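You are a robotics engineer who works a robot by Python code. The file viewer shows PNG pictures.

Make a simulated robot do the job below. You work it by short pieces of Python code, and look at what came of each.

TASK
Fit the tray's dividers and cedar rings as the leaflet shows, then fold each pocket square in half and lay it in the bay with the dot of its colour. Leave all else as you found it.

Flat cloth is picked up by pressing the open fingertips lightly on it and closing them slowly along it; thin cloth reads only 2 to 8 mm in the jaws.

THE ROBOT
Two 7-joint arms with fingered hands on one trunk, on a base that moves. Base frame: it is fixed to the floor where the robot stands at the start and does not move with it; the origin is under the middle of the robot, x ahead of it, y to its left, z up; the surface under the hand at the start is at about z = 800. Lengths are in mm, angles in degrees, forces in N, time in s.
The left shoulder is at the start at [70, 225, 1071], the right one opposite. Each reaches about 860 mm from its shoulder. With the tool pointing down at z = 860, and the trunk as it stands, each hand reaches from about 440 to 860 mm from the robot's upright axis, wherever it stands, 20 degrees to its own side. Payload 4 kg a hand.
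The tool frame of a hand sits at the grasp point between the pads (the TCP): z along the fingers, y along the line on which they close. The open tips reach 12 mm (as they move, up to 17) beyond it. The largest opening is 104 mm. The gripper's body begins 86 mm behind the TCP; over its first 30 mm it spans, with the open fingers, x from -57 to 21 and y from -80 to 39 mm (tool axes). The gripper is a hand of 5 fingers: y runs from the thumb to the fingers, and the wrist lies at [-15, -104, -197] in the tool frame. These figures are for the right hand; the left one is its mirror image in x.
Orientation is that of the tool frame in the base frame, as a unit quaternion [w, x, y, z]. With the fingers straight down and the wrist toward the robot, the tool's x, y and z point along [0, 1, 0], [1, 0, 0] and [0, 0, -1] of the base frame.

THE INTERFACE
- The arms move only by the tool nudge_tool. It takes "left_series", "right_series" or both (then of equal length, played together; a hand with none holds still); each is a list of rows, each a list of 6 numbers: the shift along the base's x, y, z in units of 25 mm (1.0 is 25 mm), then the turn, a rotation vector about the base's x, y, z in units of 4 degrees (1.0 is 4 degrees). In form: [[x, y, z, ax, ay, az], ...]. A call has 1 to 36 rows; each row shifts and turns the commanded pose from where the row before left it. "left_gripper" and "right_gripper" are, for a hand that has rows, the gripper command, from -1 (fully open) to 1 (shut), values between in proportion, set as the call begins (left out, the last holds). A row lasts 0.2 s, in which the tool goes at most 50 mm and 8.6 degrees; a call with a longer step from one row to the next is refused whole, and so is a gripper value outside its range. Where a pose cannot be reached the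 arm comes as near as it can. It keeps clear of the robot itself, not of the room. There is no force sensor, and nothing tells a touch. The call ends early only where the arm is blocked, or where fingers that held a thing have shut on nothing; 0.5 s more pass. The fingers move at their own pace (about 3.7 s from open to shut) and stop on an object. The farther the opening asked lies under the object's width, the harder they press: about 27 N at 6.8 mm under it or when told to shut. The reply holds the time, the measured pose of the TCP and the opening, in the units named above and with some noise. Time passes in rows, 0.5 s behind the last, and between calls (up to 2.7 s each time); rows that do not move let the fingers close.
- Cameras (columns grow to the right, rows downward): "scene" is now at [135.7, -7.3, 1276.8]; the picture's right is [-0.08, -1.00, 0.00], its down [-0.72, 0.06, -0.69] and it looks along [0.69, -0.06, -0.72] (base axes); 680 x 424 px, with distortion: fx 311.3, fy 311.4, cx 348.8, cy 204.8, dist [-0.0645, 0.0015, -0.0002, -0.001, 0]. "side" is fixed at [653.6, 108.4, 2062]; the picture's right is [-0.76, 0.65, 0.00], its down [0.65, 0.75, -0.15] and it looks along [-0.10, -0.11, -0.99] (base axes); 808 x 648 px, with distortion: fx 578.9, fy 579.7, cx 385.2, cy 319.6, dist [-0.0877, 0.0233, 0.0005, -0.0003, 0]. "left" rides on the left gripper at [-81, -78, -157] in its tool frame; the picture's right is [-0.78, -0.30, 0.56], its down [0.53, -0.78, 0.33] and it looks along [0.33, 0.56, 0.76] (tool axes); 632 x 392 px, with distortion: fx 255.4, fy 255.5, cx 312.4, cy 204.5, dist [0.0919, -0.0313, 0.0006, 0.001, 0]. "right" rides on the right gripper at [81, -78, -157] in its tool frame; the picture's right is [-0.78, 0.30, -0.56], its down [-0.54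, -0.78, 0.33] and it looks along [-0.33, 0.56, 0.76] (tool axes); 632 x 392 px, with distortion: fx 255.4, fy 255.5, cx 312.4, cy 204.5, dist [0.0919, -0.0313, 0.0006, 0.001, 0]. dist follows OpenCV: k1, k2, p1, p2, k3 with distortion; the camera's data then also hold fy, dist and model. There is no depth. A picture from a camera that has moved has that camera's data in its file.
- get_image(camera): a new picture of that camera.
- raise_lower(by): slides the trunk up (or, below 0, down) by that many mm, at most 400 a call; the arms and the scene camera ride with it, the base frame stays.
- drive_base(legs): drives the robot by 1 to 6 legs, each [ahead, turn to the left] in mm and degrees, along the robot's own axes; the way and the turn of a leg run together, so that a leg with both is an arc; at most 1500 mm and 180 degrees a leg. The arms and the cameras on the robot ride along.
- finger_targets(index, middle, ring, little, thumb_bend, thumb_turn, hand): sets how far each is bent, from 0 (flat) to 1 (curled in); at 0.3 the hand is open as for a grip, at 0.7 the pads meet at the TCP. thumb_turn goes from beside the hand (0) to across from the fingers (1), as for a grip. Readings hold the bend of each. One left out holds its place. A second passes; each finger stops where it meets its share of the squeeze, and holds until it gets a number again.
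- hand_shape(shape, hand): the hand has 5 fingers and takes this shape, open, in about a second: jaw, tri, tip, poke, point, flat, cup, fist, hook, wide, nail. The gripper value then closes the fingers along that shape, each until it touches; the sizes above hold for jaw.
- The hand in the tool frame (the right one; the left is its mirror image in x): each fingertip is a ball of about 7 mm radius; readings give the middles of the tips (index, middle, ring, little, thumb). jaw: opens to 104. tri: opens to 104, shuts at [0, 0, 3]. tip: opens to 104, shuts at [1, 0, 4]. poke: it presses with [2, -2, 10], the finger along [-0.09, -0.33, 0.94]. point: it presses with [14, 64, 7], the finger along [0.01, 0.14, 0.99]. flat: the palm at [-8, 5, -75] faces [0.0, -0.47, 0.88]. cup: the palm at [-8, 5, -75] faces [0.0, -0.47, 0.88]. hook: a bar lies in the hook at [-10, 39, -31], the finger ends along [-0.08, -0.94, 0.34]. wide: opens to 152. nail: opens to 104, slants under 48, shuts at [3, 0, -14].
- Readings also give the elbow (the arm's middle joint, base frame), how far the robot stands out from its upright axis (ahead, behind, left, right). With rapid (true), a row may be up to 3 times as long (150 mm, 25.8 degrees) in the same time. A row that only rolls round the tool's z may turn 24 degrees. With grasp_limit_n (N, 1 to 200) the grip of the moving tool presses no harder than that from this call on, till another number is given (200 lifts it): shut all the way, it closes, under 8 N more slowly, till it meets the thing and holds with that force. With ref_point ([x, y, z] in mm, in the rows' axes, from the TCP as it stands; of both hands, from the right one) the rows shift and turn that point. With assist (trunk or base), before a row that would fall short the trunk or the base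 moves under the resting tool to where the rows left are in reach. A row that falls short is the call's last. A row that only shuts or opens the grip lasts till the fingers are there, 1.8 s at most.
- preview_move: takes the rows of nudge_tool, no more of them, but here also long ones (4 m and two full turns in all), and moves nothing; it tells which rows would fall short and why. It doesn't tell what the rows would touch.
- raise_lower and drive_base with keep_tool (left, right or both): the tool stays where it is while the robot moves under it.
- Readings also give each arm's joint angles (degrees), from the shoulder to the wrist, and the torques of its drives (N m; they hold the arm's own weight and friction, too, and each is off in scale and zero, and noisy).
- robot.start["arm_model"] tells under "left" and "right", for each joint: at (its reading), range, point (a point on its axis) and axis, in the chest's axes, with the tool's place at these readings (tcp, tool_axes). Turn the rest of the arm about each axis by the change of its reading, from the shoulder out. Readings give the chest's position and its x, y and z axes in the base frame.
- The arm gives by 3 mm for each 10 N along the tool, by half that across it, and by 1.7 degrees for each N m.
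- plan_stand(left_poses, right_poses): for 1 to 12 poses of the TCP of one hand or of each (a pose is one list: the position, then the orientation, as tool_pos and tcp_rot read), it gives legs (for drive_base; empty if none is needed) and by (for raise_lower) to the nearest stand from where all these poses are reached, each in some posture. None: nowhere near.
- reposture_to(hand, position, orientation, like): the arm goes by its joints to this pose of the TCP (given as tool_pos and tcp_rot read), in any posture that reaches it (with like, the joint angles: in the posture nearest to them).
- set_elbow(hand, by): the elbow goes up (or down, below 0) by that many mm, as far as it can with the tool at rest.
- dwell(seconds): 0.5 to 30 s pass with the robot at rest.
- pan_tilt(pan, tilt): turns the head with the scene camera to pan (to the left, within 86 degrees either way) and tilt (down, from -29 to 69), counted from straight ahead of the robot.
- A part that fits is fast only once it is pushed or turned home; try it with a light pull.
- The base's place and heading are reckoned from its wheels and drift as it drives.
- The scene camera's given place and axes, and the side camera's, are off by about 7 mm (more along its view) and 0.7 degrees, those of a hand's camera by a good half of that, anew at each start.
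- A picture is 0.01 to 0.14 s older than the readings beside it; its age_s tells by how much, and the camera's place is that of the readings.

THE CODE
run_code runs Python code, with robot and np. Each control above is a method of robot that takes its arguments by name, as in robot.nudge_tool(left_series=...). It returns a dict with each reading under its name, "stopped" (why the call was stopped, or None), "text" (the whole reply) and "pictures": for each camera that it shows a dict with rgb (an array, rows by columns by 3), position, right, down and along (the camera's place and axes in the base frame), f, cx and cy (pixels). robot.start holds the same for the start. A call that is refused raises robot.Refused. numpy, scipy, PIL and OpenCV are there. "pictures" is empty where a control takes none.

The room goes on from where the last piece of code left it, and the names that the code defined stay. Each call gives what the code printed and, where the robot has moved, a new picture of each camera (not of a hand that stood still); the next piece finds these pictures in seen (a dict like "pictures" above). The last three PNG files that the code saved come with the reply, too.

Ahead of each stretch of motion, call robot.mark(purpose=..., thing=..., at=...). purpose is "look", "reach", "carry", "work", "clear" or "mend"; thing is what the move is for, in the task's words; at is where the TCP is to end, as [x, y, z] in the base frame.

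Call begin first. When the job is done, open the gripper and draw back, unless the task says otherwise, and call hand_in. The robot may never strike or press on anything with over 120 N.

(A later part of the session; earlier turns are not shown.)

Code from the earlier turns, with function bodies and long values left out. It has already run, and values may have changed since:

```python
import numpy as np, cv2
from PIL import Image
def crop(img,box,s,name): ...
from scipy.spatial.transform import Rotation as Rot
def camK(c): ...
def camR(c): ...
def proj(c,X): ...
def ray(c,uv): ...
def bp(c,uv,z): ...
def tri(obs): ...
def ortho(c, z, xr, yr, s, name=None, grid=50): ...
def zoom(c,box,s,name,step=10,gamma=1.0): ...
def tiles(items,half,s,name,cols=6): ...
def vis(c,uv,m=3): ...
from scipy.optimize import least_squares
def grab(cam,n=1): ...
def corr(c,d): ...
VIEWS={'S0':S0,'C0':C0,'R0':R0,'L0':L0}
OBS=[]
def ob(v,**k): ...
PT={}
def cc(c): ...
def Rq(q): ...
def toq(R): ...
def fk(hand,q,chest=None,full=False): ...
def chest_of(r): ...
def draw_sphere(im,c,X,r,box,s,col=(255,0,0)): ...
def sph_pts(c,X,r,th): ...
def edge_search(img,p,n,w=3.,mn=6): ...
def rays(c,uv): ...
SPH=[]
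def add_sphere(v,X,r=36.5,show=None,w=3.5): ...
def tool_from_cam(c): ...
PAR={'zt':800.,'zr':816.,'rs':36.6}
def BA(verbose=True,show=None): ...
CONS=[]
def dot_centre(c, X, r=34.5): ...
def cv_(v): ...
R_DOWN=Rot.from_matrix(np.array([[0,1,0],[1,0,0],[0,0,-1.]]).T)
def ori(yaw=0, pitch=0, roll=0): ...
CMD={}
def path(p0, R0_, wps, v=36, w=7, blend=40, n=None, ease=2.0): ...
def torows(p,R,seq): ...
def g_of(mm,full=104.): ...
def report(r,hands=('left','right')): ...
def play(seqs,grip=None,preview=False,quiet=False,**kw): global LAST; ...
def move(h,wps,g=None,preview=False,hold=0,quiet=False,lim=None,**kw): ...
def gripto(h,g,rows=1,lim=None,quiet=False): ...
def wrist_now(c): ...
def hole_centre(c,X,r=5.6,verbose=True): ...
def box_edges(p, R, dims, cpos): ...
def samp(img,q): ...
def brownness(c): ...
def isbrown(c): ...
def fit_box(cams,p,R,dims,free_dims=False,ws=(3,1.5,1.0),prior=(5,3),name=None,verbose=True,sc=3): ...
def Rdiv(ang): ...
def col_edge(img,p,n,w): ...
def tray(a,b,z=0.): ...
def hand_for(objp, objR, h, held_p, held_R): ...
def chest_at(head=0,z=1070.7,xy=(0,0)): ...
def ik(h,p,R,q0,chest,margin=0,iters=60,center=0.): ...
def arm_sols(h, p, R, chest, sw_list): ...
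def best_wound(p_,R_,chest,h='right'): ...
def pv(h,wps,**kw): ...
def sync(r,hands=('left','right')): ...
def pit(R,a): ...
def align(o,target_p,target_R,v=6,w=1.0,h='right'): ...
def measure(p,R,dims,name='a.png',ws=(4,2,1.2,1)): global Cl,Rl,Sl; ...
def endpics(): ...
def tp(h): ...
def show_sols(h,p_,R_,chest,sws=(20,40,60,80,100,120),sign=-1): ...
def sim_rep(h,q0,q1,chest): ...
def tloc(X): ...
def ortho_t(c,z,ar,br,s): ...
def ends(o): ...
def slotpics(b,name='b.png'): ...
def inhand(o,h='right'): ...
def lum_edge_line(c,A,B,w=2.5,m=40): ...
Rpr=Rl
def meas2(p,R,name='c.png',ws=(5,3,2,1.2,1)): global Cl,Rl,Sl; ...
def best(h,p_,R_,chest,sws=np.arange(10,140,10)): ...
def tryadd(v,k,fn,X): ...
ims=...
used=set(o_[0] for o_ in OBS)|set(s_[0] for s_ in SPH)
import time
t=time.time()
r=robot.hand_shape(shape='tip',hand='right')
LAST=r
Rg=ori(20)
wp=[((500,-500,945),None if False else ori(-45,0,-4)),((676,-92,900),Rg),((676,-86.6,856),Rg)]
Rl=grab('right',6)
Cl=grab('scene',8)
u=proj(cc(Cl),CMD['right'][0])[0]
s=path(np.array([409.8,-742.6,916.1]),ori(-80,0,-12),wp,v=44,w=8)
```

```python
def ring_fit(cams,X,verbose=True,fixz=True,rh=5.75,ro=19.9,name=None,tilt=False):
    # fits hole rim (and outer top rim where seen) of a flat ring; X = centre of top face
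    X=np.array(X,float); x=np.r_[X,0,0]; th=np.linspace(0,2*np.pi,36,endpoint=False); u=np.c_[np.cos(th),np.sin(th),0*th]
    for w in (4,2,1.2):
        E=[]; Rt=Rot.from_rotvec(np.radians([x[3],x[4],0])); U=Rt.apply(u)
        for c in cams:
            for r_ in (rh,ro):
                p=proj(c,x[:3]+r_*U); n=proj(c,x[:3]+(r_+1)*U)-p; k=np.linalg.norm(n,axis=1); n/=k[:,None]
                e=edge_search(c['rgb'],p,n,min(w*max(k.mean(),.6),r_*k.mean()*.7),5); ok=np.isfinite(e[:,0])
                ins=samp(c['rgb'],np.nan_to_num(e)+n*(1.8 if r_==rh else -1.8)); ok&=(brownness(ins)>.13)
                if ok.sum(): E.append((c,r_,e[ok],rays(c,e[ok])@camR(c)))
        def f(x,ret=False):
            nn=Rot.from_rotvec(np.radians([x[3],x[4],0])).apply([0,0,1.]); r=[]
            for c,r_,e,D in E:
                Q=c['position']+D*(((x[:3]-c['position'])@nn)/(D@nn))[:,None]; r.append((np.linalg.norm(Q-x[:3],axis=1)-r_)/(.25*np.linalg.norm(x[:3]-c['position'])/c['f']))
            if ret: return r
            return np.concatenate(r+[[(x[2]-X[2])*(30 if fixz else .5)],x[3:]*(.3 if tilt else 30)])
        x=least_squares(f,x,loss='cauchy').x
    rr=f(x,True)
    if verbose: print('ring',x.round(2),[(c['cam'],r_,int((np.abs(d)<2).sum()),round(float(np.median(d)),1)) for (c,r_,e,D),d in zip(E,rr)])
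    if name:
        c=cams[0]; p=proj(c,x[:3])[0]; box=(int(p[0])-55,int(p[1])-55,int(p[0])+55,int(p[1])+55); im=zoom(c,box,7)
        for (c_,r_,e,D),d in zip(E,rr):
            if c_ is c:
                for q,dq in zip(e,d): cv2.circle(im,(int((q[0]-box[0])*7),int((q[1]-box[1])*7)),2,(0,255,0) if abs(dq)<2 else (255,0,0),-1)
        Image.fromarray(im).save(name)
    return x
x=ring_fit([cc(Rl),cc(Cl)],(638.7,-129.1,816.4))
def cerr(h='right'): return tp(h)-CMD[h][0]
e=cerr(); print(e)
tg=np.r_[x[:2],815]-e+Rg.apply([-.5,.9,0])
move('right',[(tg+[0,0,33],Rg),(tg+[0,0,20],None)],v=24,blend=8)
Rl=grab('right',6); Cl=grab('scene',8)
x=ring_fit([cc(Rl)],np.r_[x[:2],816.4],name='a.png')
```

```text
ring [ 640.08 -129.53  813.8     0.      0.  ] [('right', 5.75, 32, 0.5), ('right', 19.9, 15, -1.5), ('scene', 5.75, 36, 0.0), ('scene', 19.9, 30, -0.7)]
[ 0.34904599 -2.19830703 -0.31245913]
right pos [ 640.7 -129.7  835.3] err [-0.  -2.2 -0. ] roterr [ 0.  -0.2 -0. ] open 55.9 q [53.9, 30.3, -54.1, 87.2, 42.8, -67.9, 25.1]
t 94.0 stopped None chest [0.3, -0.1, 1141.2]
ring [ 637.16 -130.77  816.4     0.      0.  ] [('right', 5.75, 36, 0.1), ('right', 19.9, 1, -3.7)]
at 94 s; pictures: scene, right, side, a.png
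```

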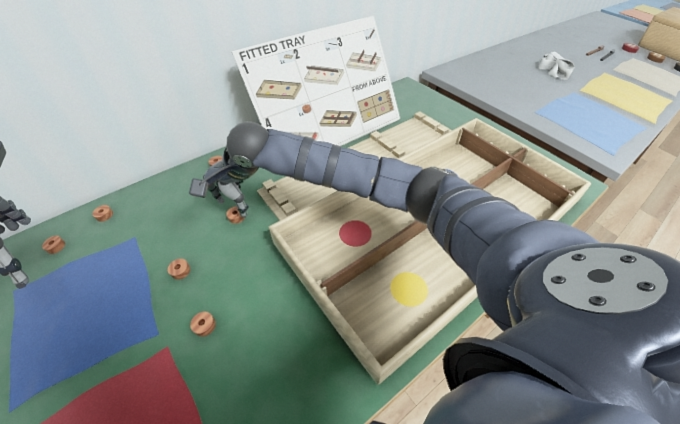

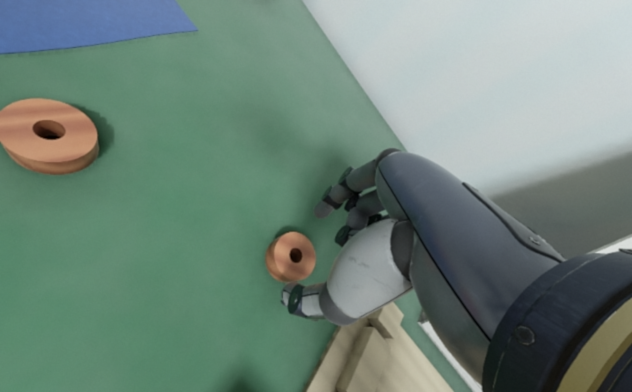

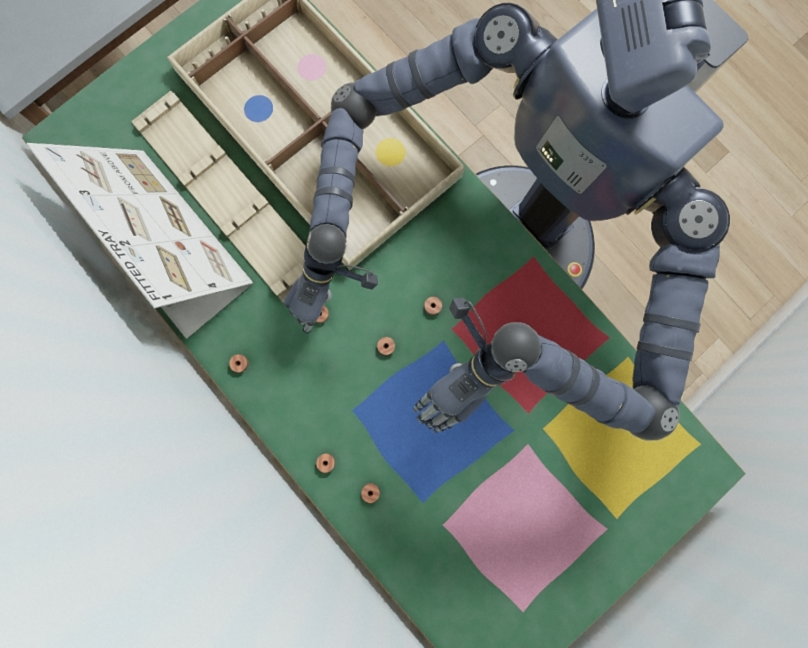

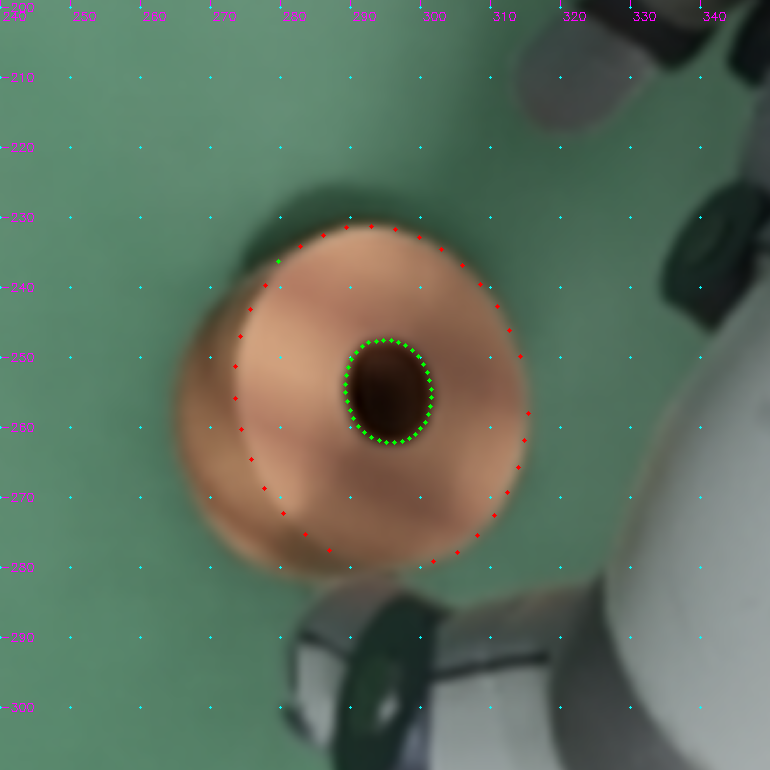

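```python
def ring_fit(cams,X,verbose=True,zs=None,rh=5.8,ro=19.1,name=None,tilt=False,ws=(4,2,1.2)):
    X=np.array(X,float); x=np.r_[X,0,0]; th=np.linspace(0,2*np.pi,48,endpoint=False); u=np.c_[np.cos(th),np.sin(th),0*th]
    for w in ws:
        E=[]; U=Rot.from_rotvec(np.radians([x[3],x[4],0])).apply(u)
        for c in cams:
            for r_ in (rh,ro):
                p=proj(c,x[:3]+r_*U); n=proj(c,x[:3]+(r_+1)*U)-p; k=np.linalg.norm(n,axis=1); n/=k[:,None]
                e=edge_search(c['rgb'],p,n,min(w*max(k.mean(),.6),r_*k.mean()*.7),5); ok=np.isfinite(e[:,0])
                ins=samp(c['rgb'],np.nan_to_num(e)+n*(1.8 if r_==rh else -1.8)); ok&=(brownness(ins)>.13)
                if ok.sum(): E.append((c,r_,e[ok],rays(c,e[ok])@camR(c)))
        def f(x,ret=False):
            nn=Rot.from_rotvec(np.radians([x[3],x[4],0])).apply([0,0,1.]); r=[]
            for c,r_,e,D in E:
                Q=c['position']+D*(((x[:3]-c['position'])@nn)/(D@nn))[:,None]; r.append((np.linalg.norm(Q-x[:3],axis=1)-r_)/(.25*np.linalg.norm(x[:3]-c['position'])/c['f']))
            if ret: return r
            r=np.concatenate(r); r=np.sign(r)*np.sqrt(np.log1p(r*r))
            return np.r_[r,(x[2]-X[2])*(100 if zs is None else 1/zs),x[3:]*(.3 if tilt else 100)]
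        x=least_squares(f,x).x
    rr=f(x,True)
    if verbose: print('ring',x.round(2),[(c['cam'],r_,int((np.abs(d)<2).sum()),round(float(np.median(d)),1)) for (c,r_,e,D),d in zip(E,rr)])
    if name:
        c=cams[0]; p=proj(c,x[:3])[0]; box=(int(p[0])-55,int(p[1])-55,int(p[0])+55,int(p[1])+55); im=zoom(c,box,7)
        for (c_,r_,e,D),d in zip(E,rr):
            if c_ is c:
                for q,dq in zip(e,d): cv2.circle(im,(int((q[0]-box[0])*7),int((q[1]-box[1])*7)),2,(0,255,0) if abs(dq)<2 else (255,0,0),-1)
        Image.fromarray(im).save(name)
    return x
Sl=grab('side',8)
for cs in ([Rl],[Cl],[Sl]): x=ring_fit([cc(c) for c in cs],(638,-130,816.4))
x=ring_fit([cc(Rl)],(638,-130,816.4),zs=3,tilt=True)
x=ring_fit([cc(Rl)],np.r_[PT['r2'][:2],816.4])
Image.fromarray(np.hstack([zoom(Sl,(295,295,345,345),12),zoom(Cl,(210,190,260,240),12)])).save('a.png')
```

```text
ring [ 637.12 -130.73  816.4     0.      0.  ] [('right', 5.8, 48, -0.1), ('right', 19.1, 42, 0.0)]
ring [ 637.61 -130.25  816.4    -0.     -0.  ] [('scene', 5.8, 44, -1.1), ('scene', 19.1, 32, 0.1)]
ring [ 637.76 -130.42  816.4    -0.      0.  ] [('side', 5.8, 22, -0.1), ('side', 19.1, 24, 0.3)]
ring [ 636.92 -130.64  816.75   -0.      0.53] [('right', 5.8, 48, -0.1), ('right', 19.1, 43, 0.1)]
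ring [574.22  18.8  816.4    0.    -0.  ] [('right', 5.8, 48, 0.9), ('right', 19.1, 41, -0.0)]
at 94 s; pictures: a.png
```

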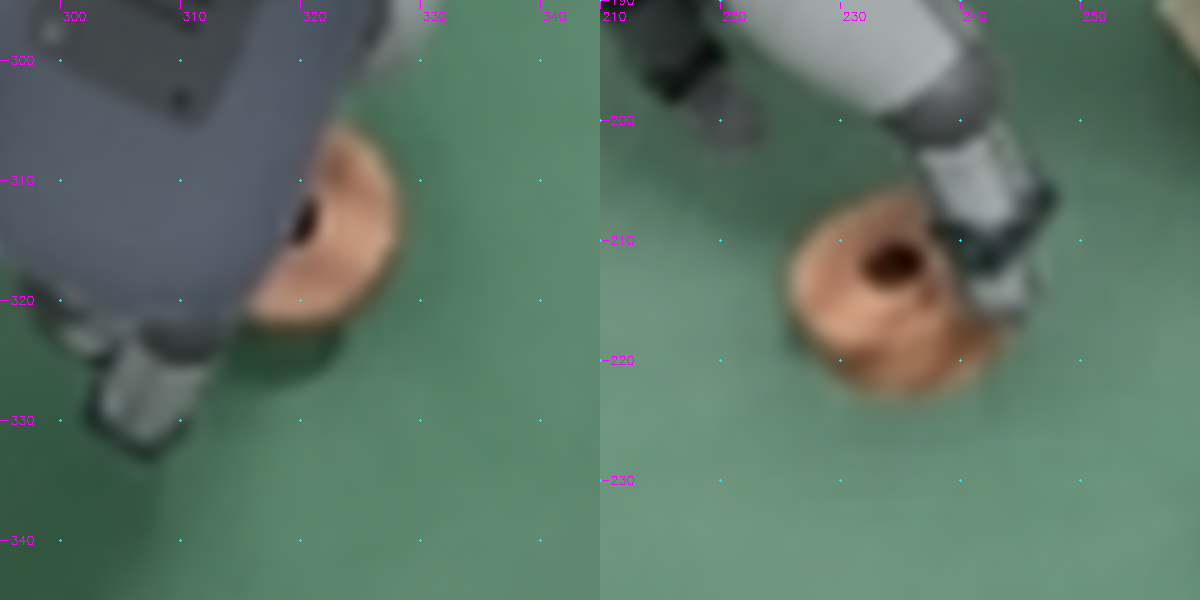

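```python
ch=chest_at(0,1141)
for i in (5,4,3):
    print(i,[(y,(lambda b:None if b is None else (round(b[2]),b[0]))(best('right',np.r_[PT['pt%d'%i][:2],850],ori(y),ch))) for y in (-135,-130,-45,-30,30)])
e=cerr(); tg=np.array([637.3,-130.6,815.3])-e+Rg.apply([-.5,.9,0])
move('right',[(tg,None)],v=12)
r=gripto('right',1,lim=10); print(r['right_fingertips'],r['right_bend'])
Rl=grab('right',6); x=ring_fit([cc(Rl)],(637.3,-130.6,816.4),zs=3,tilt=True,name='a.png')
```

```text
5 [(-135, (42, 130)), (-130, (41, 130)), (-45, (39, 40)), (-30, (38, 40)), (30, (24, 80))]
4 [(-135, (40, 130)), (-130, (43, 130)), (-45, (40, 40)), (-30, (40, 40)), (30, (19, 50))]
3 [(-135, (24, 100)), (-130, (26, 100)), (-45, (44, 50)), (-30, (44, 50)), (30, None)]
right pos [ 638.5 -130.5  815.5] err [ 0.5 -2.2 -0.1] roterr [ 0.  -0.2 -0. ] open 55.9 q [52.1, 30.3, -54.6, 86.5, 41.6, -65.8, 25.0]
t 95.2 stopped None chest [0.3, -0.1, 1141.2]
right pos [ 638.5 -130.3  815.9] err [ 0.5 -2.   0.3] roterr [ 0.  -0.2 -0. ] open 31.1 q [52.1, 30.3, -54.5, 86.5, 41.6, -65.8, 25.0]
t 97.1 stopped None chest [0.3, -0.1, 1141.2]
[[1.7, 21.9, 4.3], [-8.6, -3.8, -52.6], [-24.3, -7.0, -61.0], [-35.3, -6.9, -66.3], [-0.2, -24.4, 3.4]] [0.58, 0.97, 0.99, 1.0, 0.58, 1.0]
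ring [ 637.17 -130.32  816.86    0.01    0.85] [('right', 5.8, 48, 0.1), ('right', 19.1, 36, -0.0)]
at 97 s; pictures: scene, right, side, a.png
```

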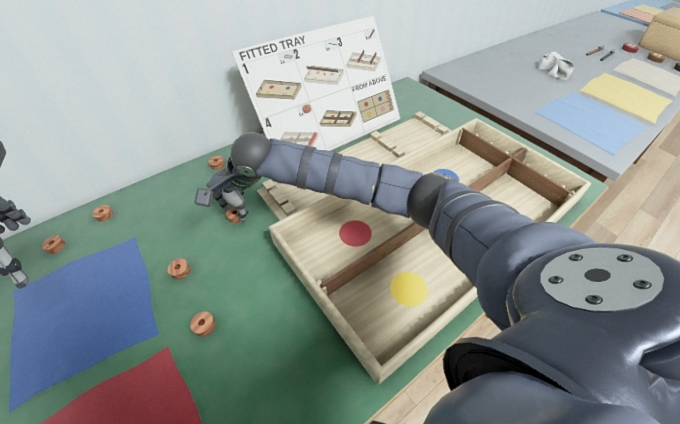

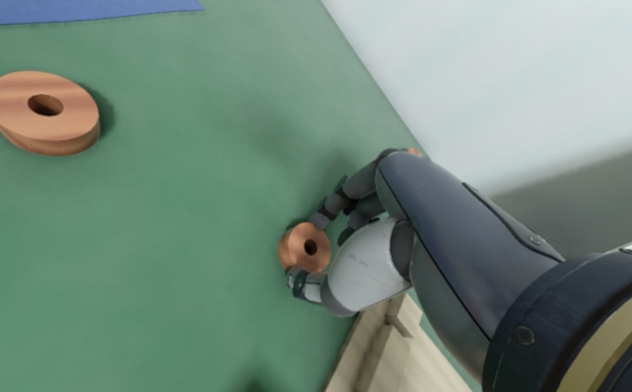

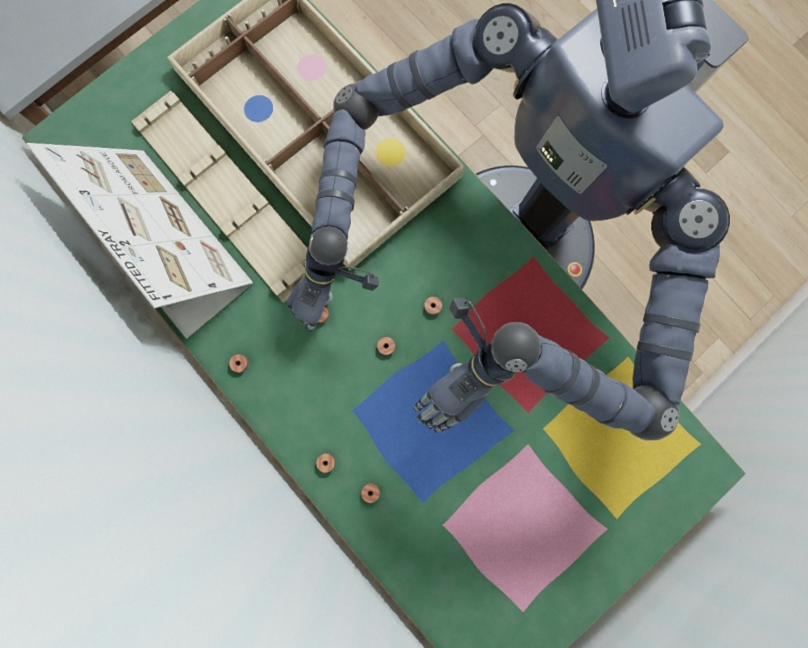

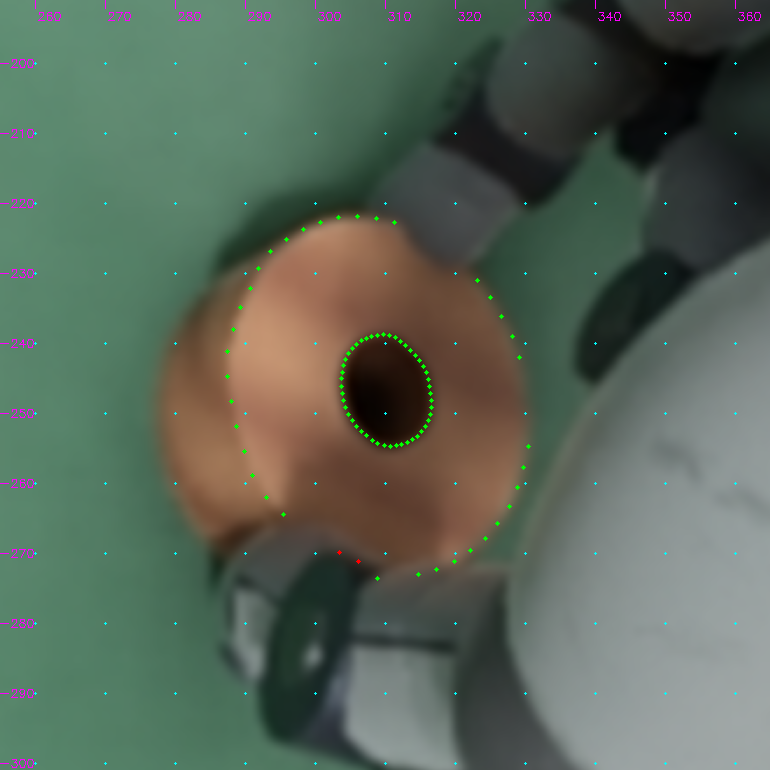

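```python
def ring_in_hand(x,c): p,R=tool_from_cam(c); return R.T@(x[:3]-p)
rin=ring_in_hand(x,Rl); print(rin)
def carry_ring(peg,yaw,hover=893,via=None):
    global Rl,Cl
    robot.mark(purpose='carry',thing='cedar ring',at=[float(peg[0]),float(peg[1]),848.])
    p0,R0_=CMD['right']; Rt=ori(yaw); tg=np.r_[peg[:2],hover]-np.r_[Rt.apply(rin)[:2],0]-np.array([-.6,-1.7,0])
    y0=(R0_*R_DOWN.inv()).as_rotvec(degrees=True)[2]
    wp=[(np.r_[p0[:2],905],R0_)]+[(np.array(v_,float),ori(y0+(yaw-y0)*f_)) for v_,f_ in (via or [((470,-560,925),.55)])]+[(tg+[0,0,14],Rt),(tg,Rt)]
    t=pv('right',wp+[(tg-[0,0,50],None)],v=42,w=8); print(t)
    assert 'every row' in t[1]
    move('right',wp,v=42,w=8)
    Rl=grab('right',8); Cl=grab('scene',6); p,R=tool_from_cam(Rl)
    x=ring_fit([cc(Rl)],p+R@rin,zs=3,tilt=True); print('in hand',ring_in_hand(x,Rl).round(2))
    u=proj(cc(Rl),peg)[0]; print('peg expected at',u.round(1))
    zoom(Rl,(int(u[0])-60,int(u[1])-60,int(u[0])+90,int(u[1])+50),8,'a.png')
    return x
x=carry_ring(PT['pt5'],-135)
```

```text
[ 0.79743874 -1.41556984 -1.4302353 ]
(26, 'every row is in reach')
right pos [ 219.4 -779.5  893.2] err [-0.1 -2.4  0.2] roterr [-0.1  0.3  0.2] open 31.3 q [28.5, 107.0, -59.4, 79.5, 76.0, -79.8, 118.5]
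t 102.6 stopped None chest [0.3, -0.3, 1140.4]
ring [ 220.66 -778.08  892.72   -0.86   -0.81] [('right', 5.8, 42, 0.4), ('right', 19.1, 28, -0.4)]
in hand [-0.32 -0.94 -0.08]
peg expected at [277.6 259.1]
at 103 s; pictures: scene, right, side, a.png
```

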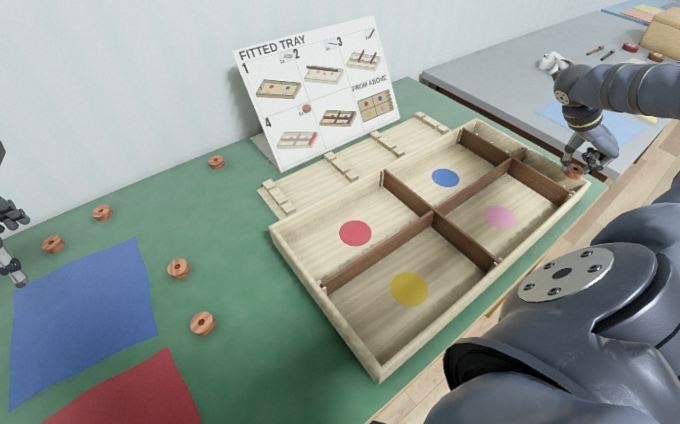

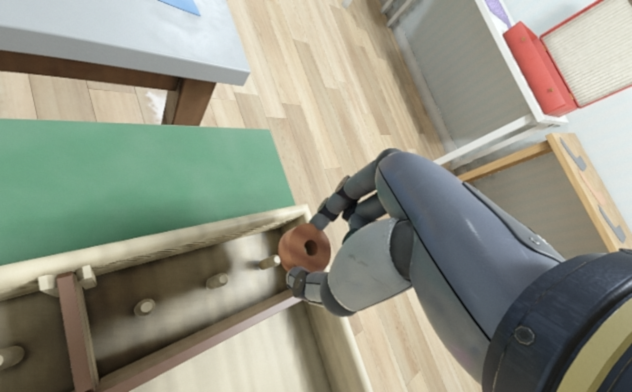

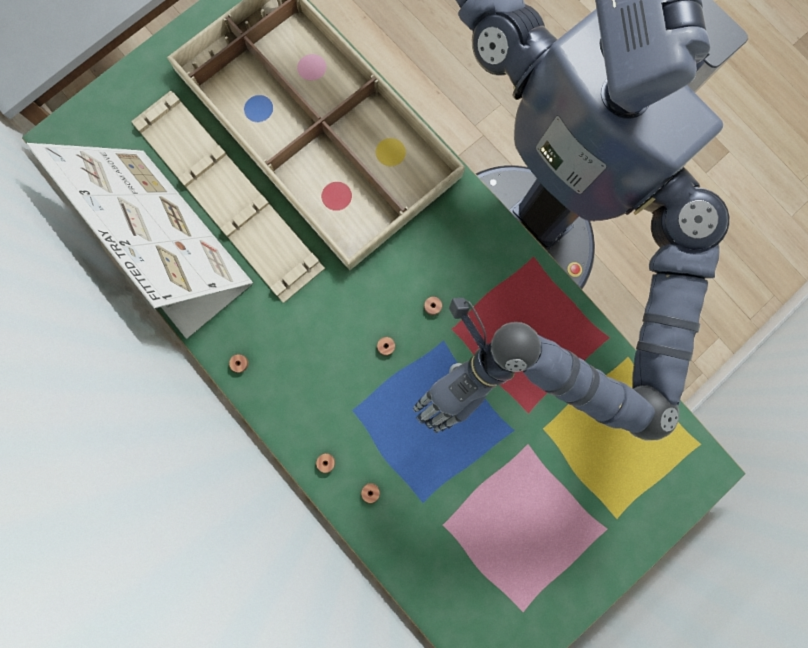

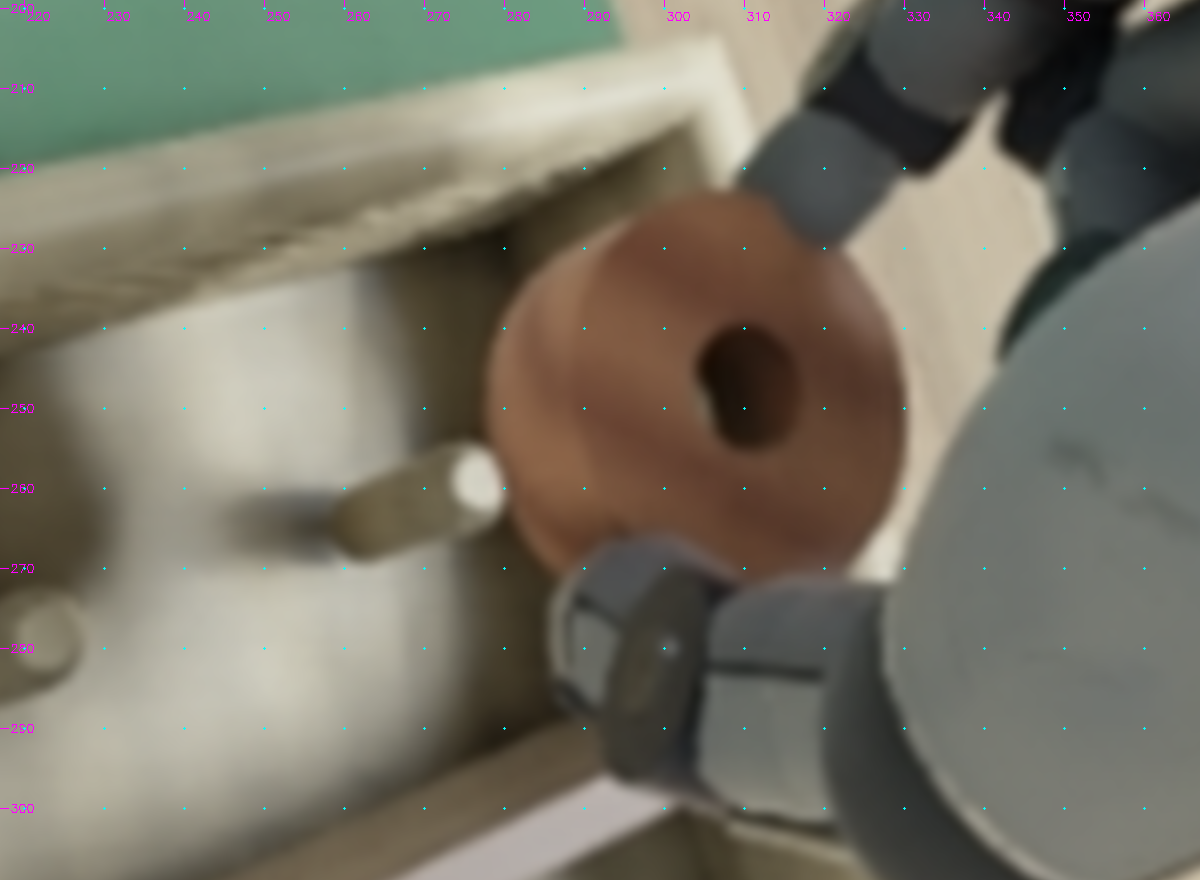

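```python
def peg_fit(c,X,r=3.3):
    c2=cc(c); X=np.array(X,float); th=np.linspace(0,2*np.pi,24,endpoint=False); u=np.c_[np.cos(th),np.sin(th),0*th]
    for w in (2,1.2,1):
        p=proj(c2,X+r*u); n=proj(c2,X+(r+1)*u)-p; n/=np.linalg.norm(n,axis=1)[:,None]
        e=edge_search(c['rgb'],p,n,w,3); e=e[~np.isnan(e[:,0])]; Q=np.array([bp(c2,q,X[2]) for q in e])
        f=lambda x:np.hypot(Q[:,0]-x[0],Q[:,1]-x[1])-r
        s=least_squares(f,X[:2],loss='cauchy',f_scale=.3); X[:2]=s.x
    print('peg',X.round(1),(np.abs(f(s.x))<.5).sum(),proj(c2,X)[0].round(1)); return X
for i in (5,4,3,2): peg_fit(Rl,PT['pt%d'%i]); print('   ',PT['pt%d'%i].round(1))
pg=bp(cc(Rl),(276.7,259.4),838.6); print(pg)
def ring_now():
    p,R=tool_from_cam(Rl); return ring_fit([cc(Rl)],np.r_[(p+R@rin)[:2],p[2]+1.0])
x=ring_now()
def thread(pg,x,zb=832.5):
    d=np.r_[pg[:2]-x[:2],0]; print('offset',d.round(2)); p0=CMD['right'][0].copy(); dz=zb+16.2-x[2]
    s=path(p0,CMD['right'][1],[(p0+d+[0,0,-12],None),(p0+d+[0,0,dz+10],None)],v=14,blend=5,ease=1)
    s+=path(*s[-1],[(p0+d+[0,0,dz],None)],v=4,ease=1)
    e0=cerr(); play({'right':s}); print('deflection',(cerr()-e0).round(2))
thread(pg,x)
Rl=grab('right',8); x=ring_now(); zoom(Rl,(240,180,380,310),8,'a.png')
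```

```text
peg [ 221.  -778.7  838.7] 19 [277. 259.]
    [ 220.5 -778.4  838.7]
peg [ 269.8 -778.9  838.7] 17 [223.5 278.2]
    [ 269.5 -778.9  838.7]
peg [ 319.3 -779.2  838.7] 20 [146.5 306.2]
    [ 318.7 -779.4  838.7]
peg [ 380.3 -780.5  838.7] 6 [ -2.1 357.4]
    [ 380.3 -779.4  838.7]
[ 221.36854748 -778.42807812  838.6       ]
ring [ 221.29 -778.08  893.65   -0.     -0.  ] [('right', 5.8, 42, 0.1), ('right', 19.1, 18, -1.9)]
offset [ 0.08 -0.35  0.  ]
right pos [ 219.1 -780.   848.2] err [-0.5 -2.5  0.2] roterr [-0.2  0.3  0.2] open 30.6 q [27.0, 103.0, -62.6, 77.5, 74.7, -75.6, 121.3]
t 104.5 stopped None chest [0.2, -0.3, 1140.4]
deflection [-0.38 -0.2  -0.05]
ring [ 220.81 -778.25  848.65   -0.      0.  ] [('right', 5.8, 48, 0.5), ('right', 19.1, 30, 0.2)]
at 105 s; pictures: scene, right, side, a.png
```

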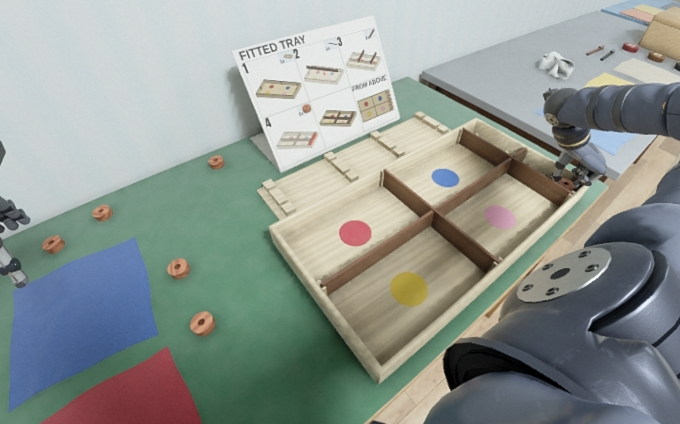

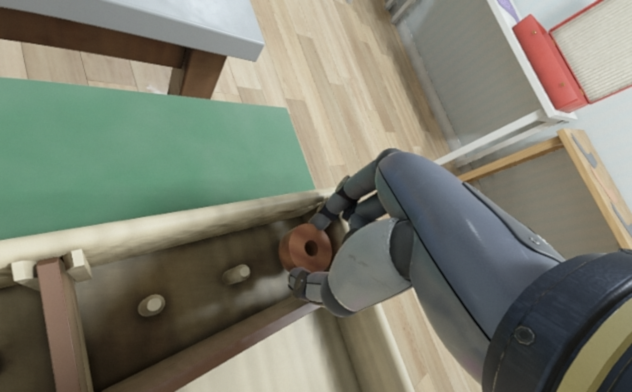

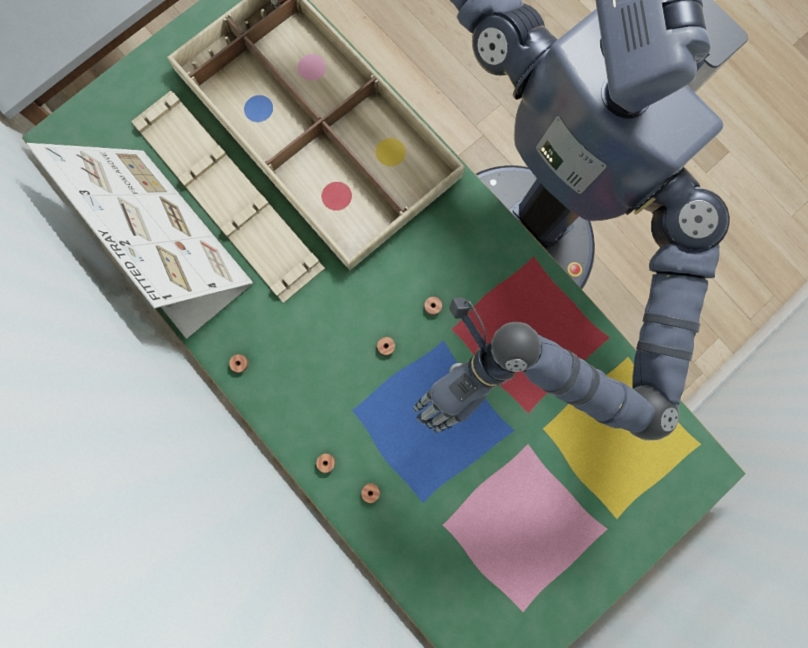

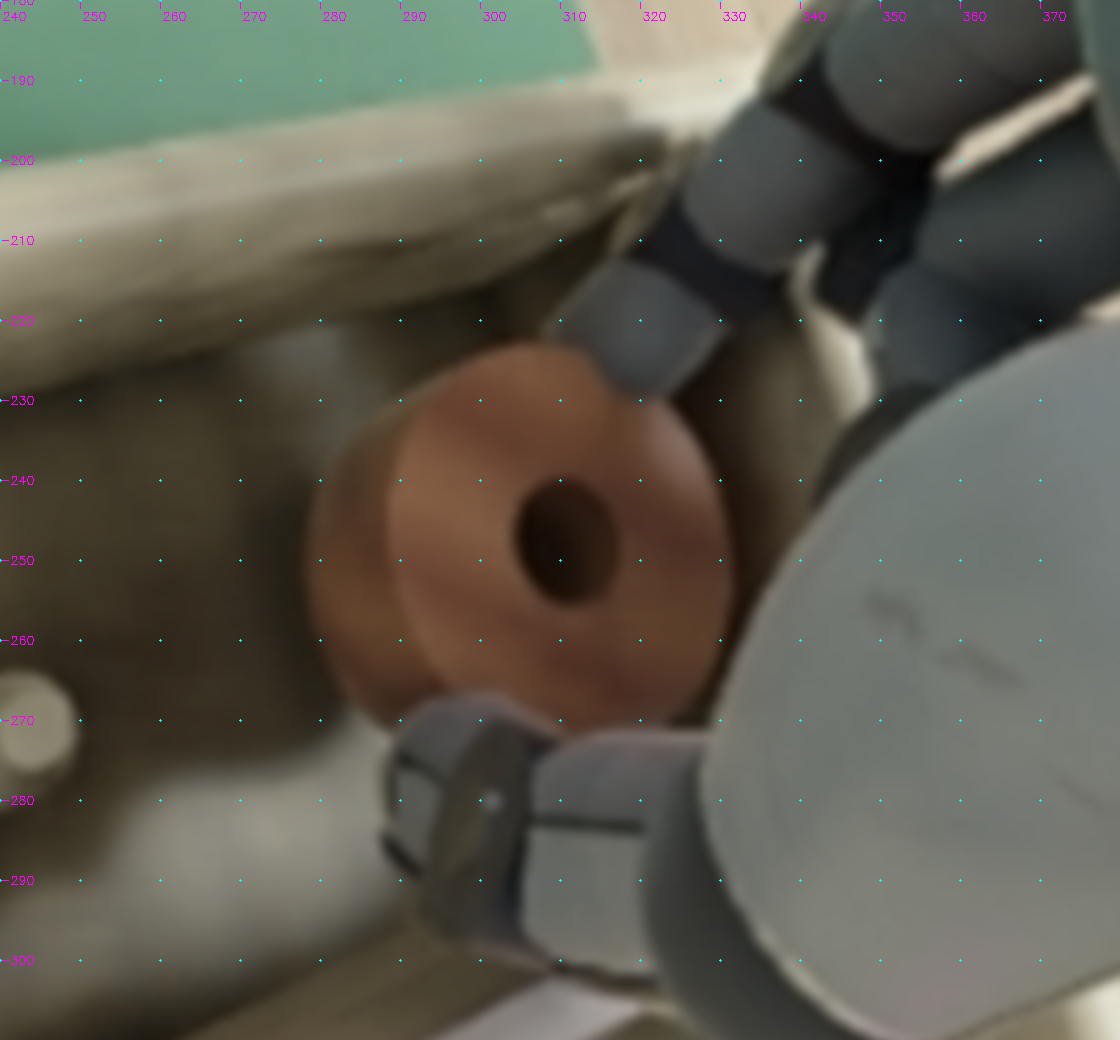

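```python
def release_ring(up=50,extra=3):
    global Rl,Cl
    p0,R0_=CMD['right']; p0=p0-[0,0,extra]
    if extra: e0=cerr(); move('right',[(p0,None)],v=3,ease=.5,quiet=True); print('deflection',(cerr()-e0).round(2))
    robot.mark(purpose='clear',thing='cedar ring',at=[float(p0[0]),float(p0[1]),float(p0[2]+up)])
    s=[(p0,R0_)]*3+path(p0,R0_,[(p0+[0,0,up],None)],v=20)
    play({'right':s},{'right':g_of(43)})
    Rl=grab('right',8); Cl=grab('scene',6)
release_ring()
x=ring_fit([cc(Rl)],np.r_[pg[:2],824.4],zs=3,tilt=True,name='a.png')
```

```text
deflection [ 0.13 -0.34  0.58]
right pos [ 219.2 -780.4  895.5] err [-0.4 -2.9  0.5] roterr [-0.2  0.3  0.2] open 45.3 q [28.3, 107.1, -59.1, 79.4, 76.1, -79.9, 118.2]
t 108.6 stopped None chest [0.2, -0.3, 1140.4]
ring [ 222.33 -778.35  824.53   -1.25    1.57] [('right', 5.8, 16, 0.0), ('right', 19.1, 21, 0.0)]
at 109 s; pictures: scene, right, side, a.png
```

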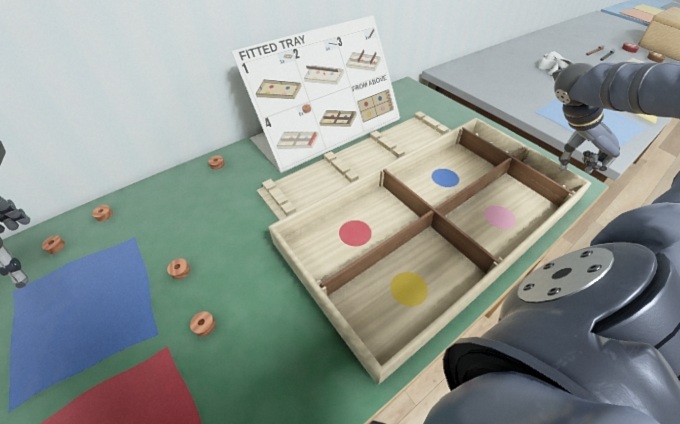

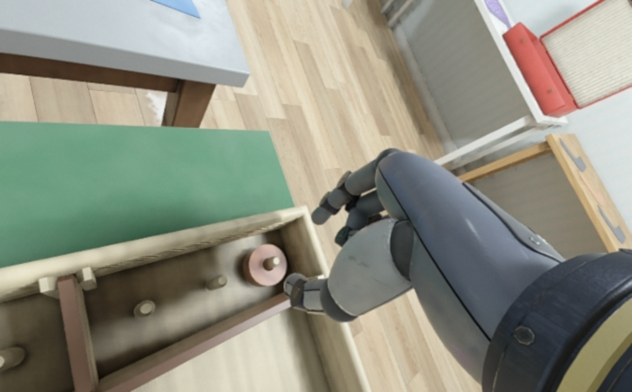

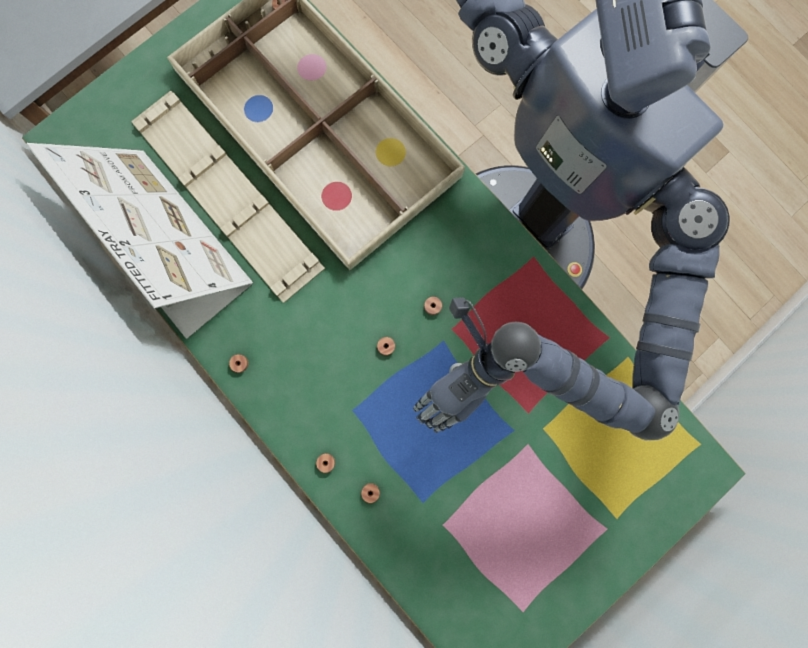

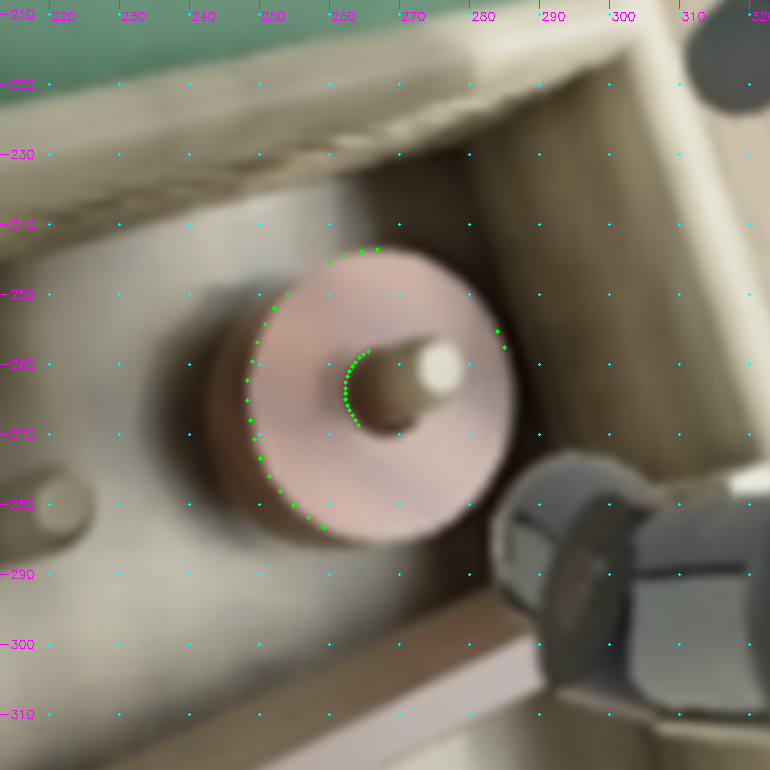

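```python
def reach_ring(xy,yaw,via,e=np.array([.4,-2,0])):
    global Rl,Cl,Sl,Rg
    robot.mark(purpose='reach',thing='cedar ring',at=[float(xy[0]),float(xy[1]),815.])
    p0,R0_=CMD['right']; Rg=ori(yaw); y0=(R0_*R_DOWN.inv()).as_rotvec(degrees=True)[2]
    tg=np.r_[xy[:2],845]-e+Rg.apply([-.6,1.2,0])
    wp=[(np.array(v_,float),ori(y0+(yaw-y0)*f_)) for v_,f_ in via]+[(tg+[0,0,40],Rg),(tg,Rg)]
    t=pv('right',wp+[(tg-[0,0,32],None)],v=44,w=8); print(t); assert 'every row' in t[1]
    move('right',wp,v=44,w=8,g=g_of(56))
    Rl=grab('right',6); Cl=grab('scene',6); Sl=grab('side',4)
    return ring_fit([cc(Rl)],np.r_[xy[:2],816.4],name='a.png')
def grip_ring(x):
    global Rl,rin
    e=cerr(); tg=np.r_[x[:2],815.3]-e+Rg.apply([-.6,1.2,0]); p0=CMD['right'][0]
    move('right',[(np.r_[tg[:2],(tg[2]+p0[2])/2+4],None),(tg,None)],v=14,blend=6,quiet=True)
    r=gripto('right',1,lim=10); Rl=grab('right',6)
    x=ring_fit([cc(Rl)],np.r_[x[:2],816.4]); rin=ring_in_hand(x,Rl); print('in hand',rin.round(2))
x=reach_ring(PT['r2'],35,[((300,-700,925),.15),((480,-300,925),.7)])
```

```text
(27, 'every row is in reach')
right pos [574.8  19.7 844.7] err [-0.4 -1.8 -0.3] roterr [ 0.3 -0.   0.2] open 53.6 q [55.2, 17.8, -60.4, 92.6, 40.4, -72.5, 26.2]
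t 114.2 stopped None chest [0.2, 0.2, 1140.2]
ring [574.32  18.96 816.4    0.     0.  ] [('right', 5.8, 48, 0.0), ('right', 19.1, 35, -0.1)]
at 114 s; pictures: scene, right, side, a.png
```

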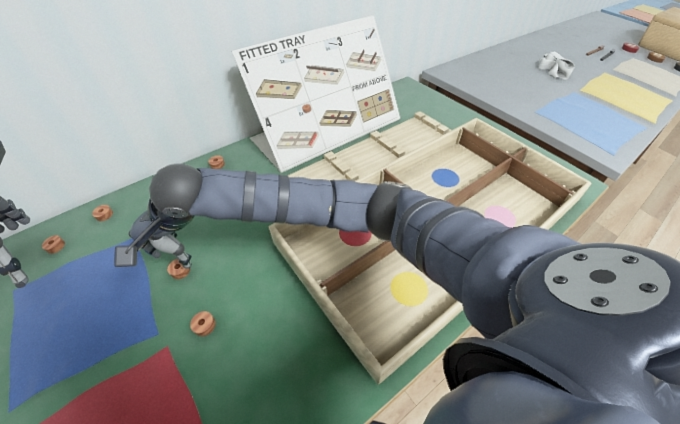

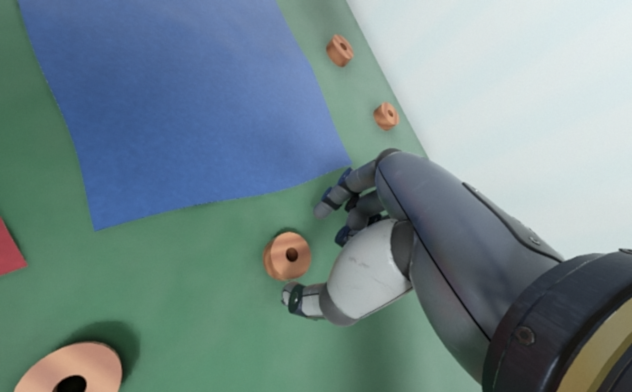

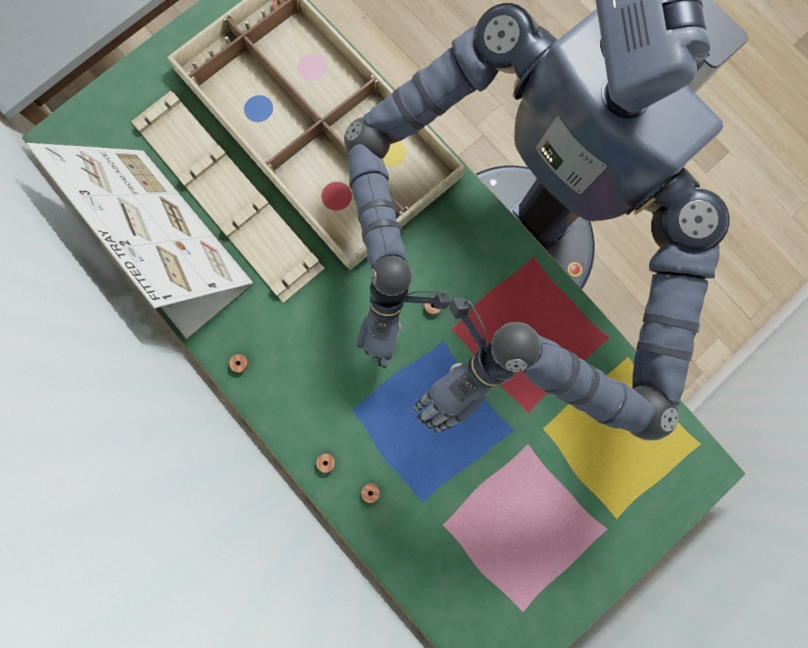

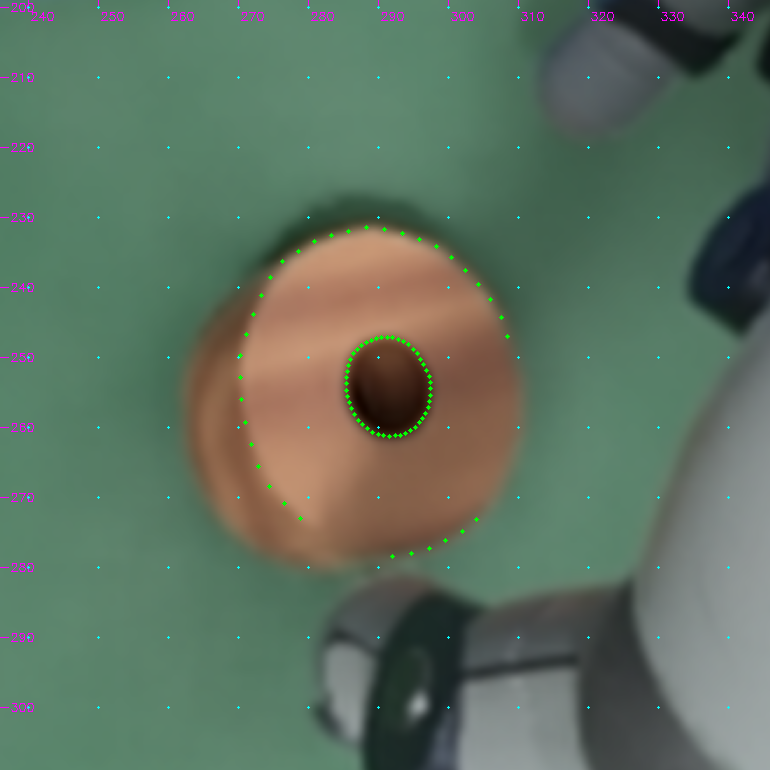

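```python
grip_ring(x)
x=carry_ring(PT['pt4'],-30,hover=897,via=[((450,-400,925),.55)])
pg=peg_fit(Rl,PT['pt4']); x=ring_now()
```

```text
right pos [575.7  18.8 816.1] err [ 0.1 -2.3  0.2] roterr [ 0.3 -0.2  0.1] open 30.6 q [52.7, 17.8, -61.3, 90.7, 38.5, -69.1, 25.6]
t 117.1 stopped None chest [0.2, -0.0, 1140.2]
ring [573.91  18.52 816.4    0.    -0.  ] [('right', 5.8, 48, 0.4), ('right', 19.1, 27, -0.5)]
in hand [ 1.34 -1.79 -0.53]
(27, 'every row is in reach')
right pos [ 271.  -781.3  897.3] err [ 0.1 -2.   0.3] roterr [0. 0. 0.] open 29.7 q [57.9, 114.4, -87.2, 76.0, 123.8, -32.3, -21.2]
t 122.6 stopped None chest [0.2, -0.3, 1141.0]
ring [ 270.34 -780.22  896.08    1.01   -0.99] [('right', 5.8, 41, 0.5), ('right', 19.1, 26, -0.4)]
in hand [ 0.42 -1.29  0.77]
peg expected at [273.6 261.1]
peg [ 269.7 -780.2  838.7] 18 [274.9 260.8]
ring [ 270.01 -778.92  897.84    0.     -0.  ] [('right', 5.8, 40, 0.2), ('right', 19.1, 20, -1.8)]
at 123 s; pictures: scene, right, side, a.png
```

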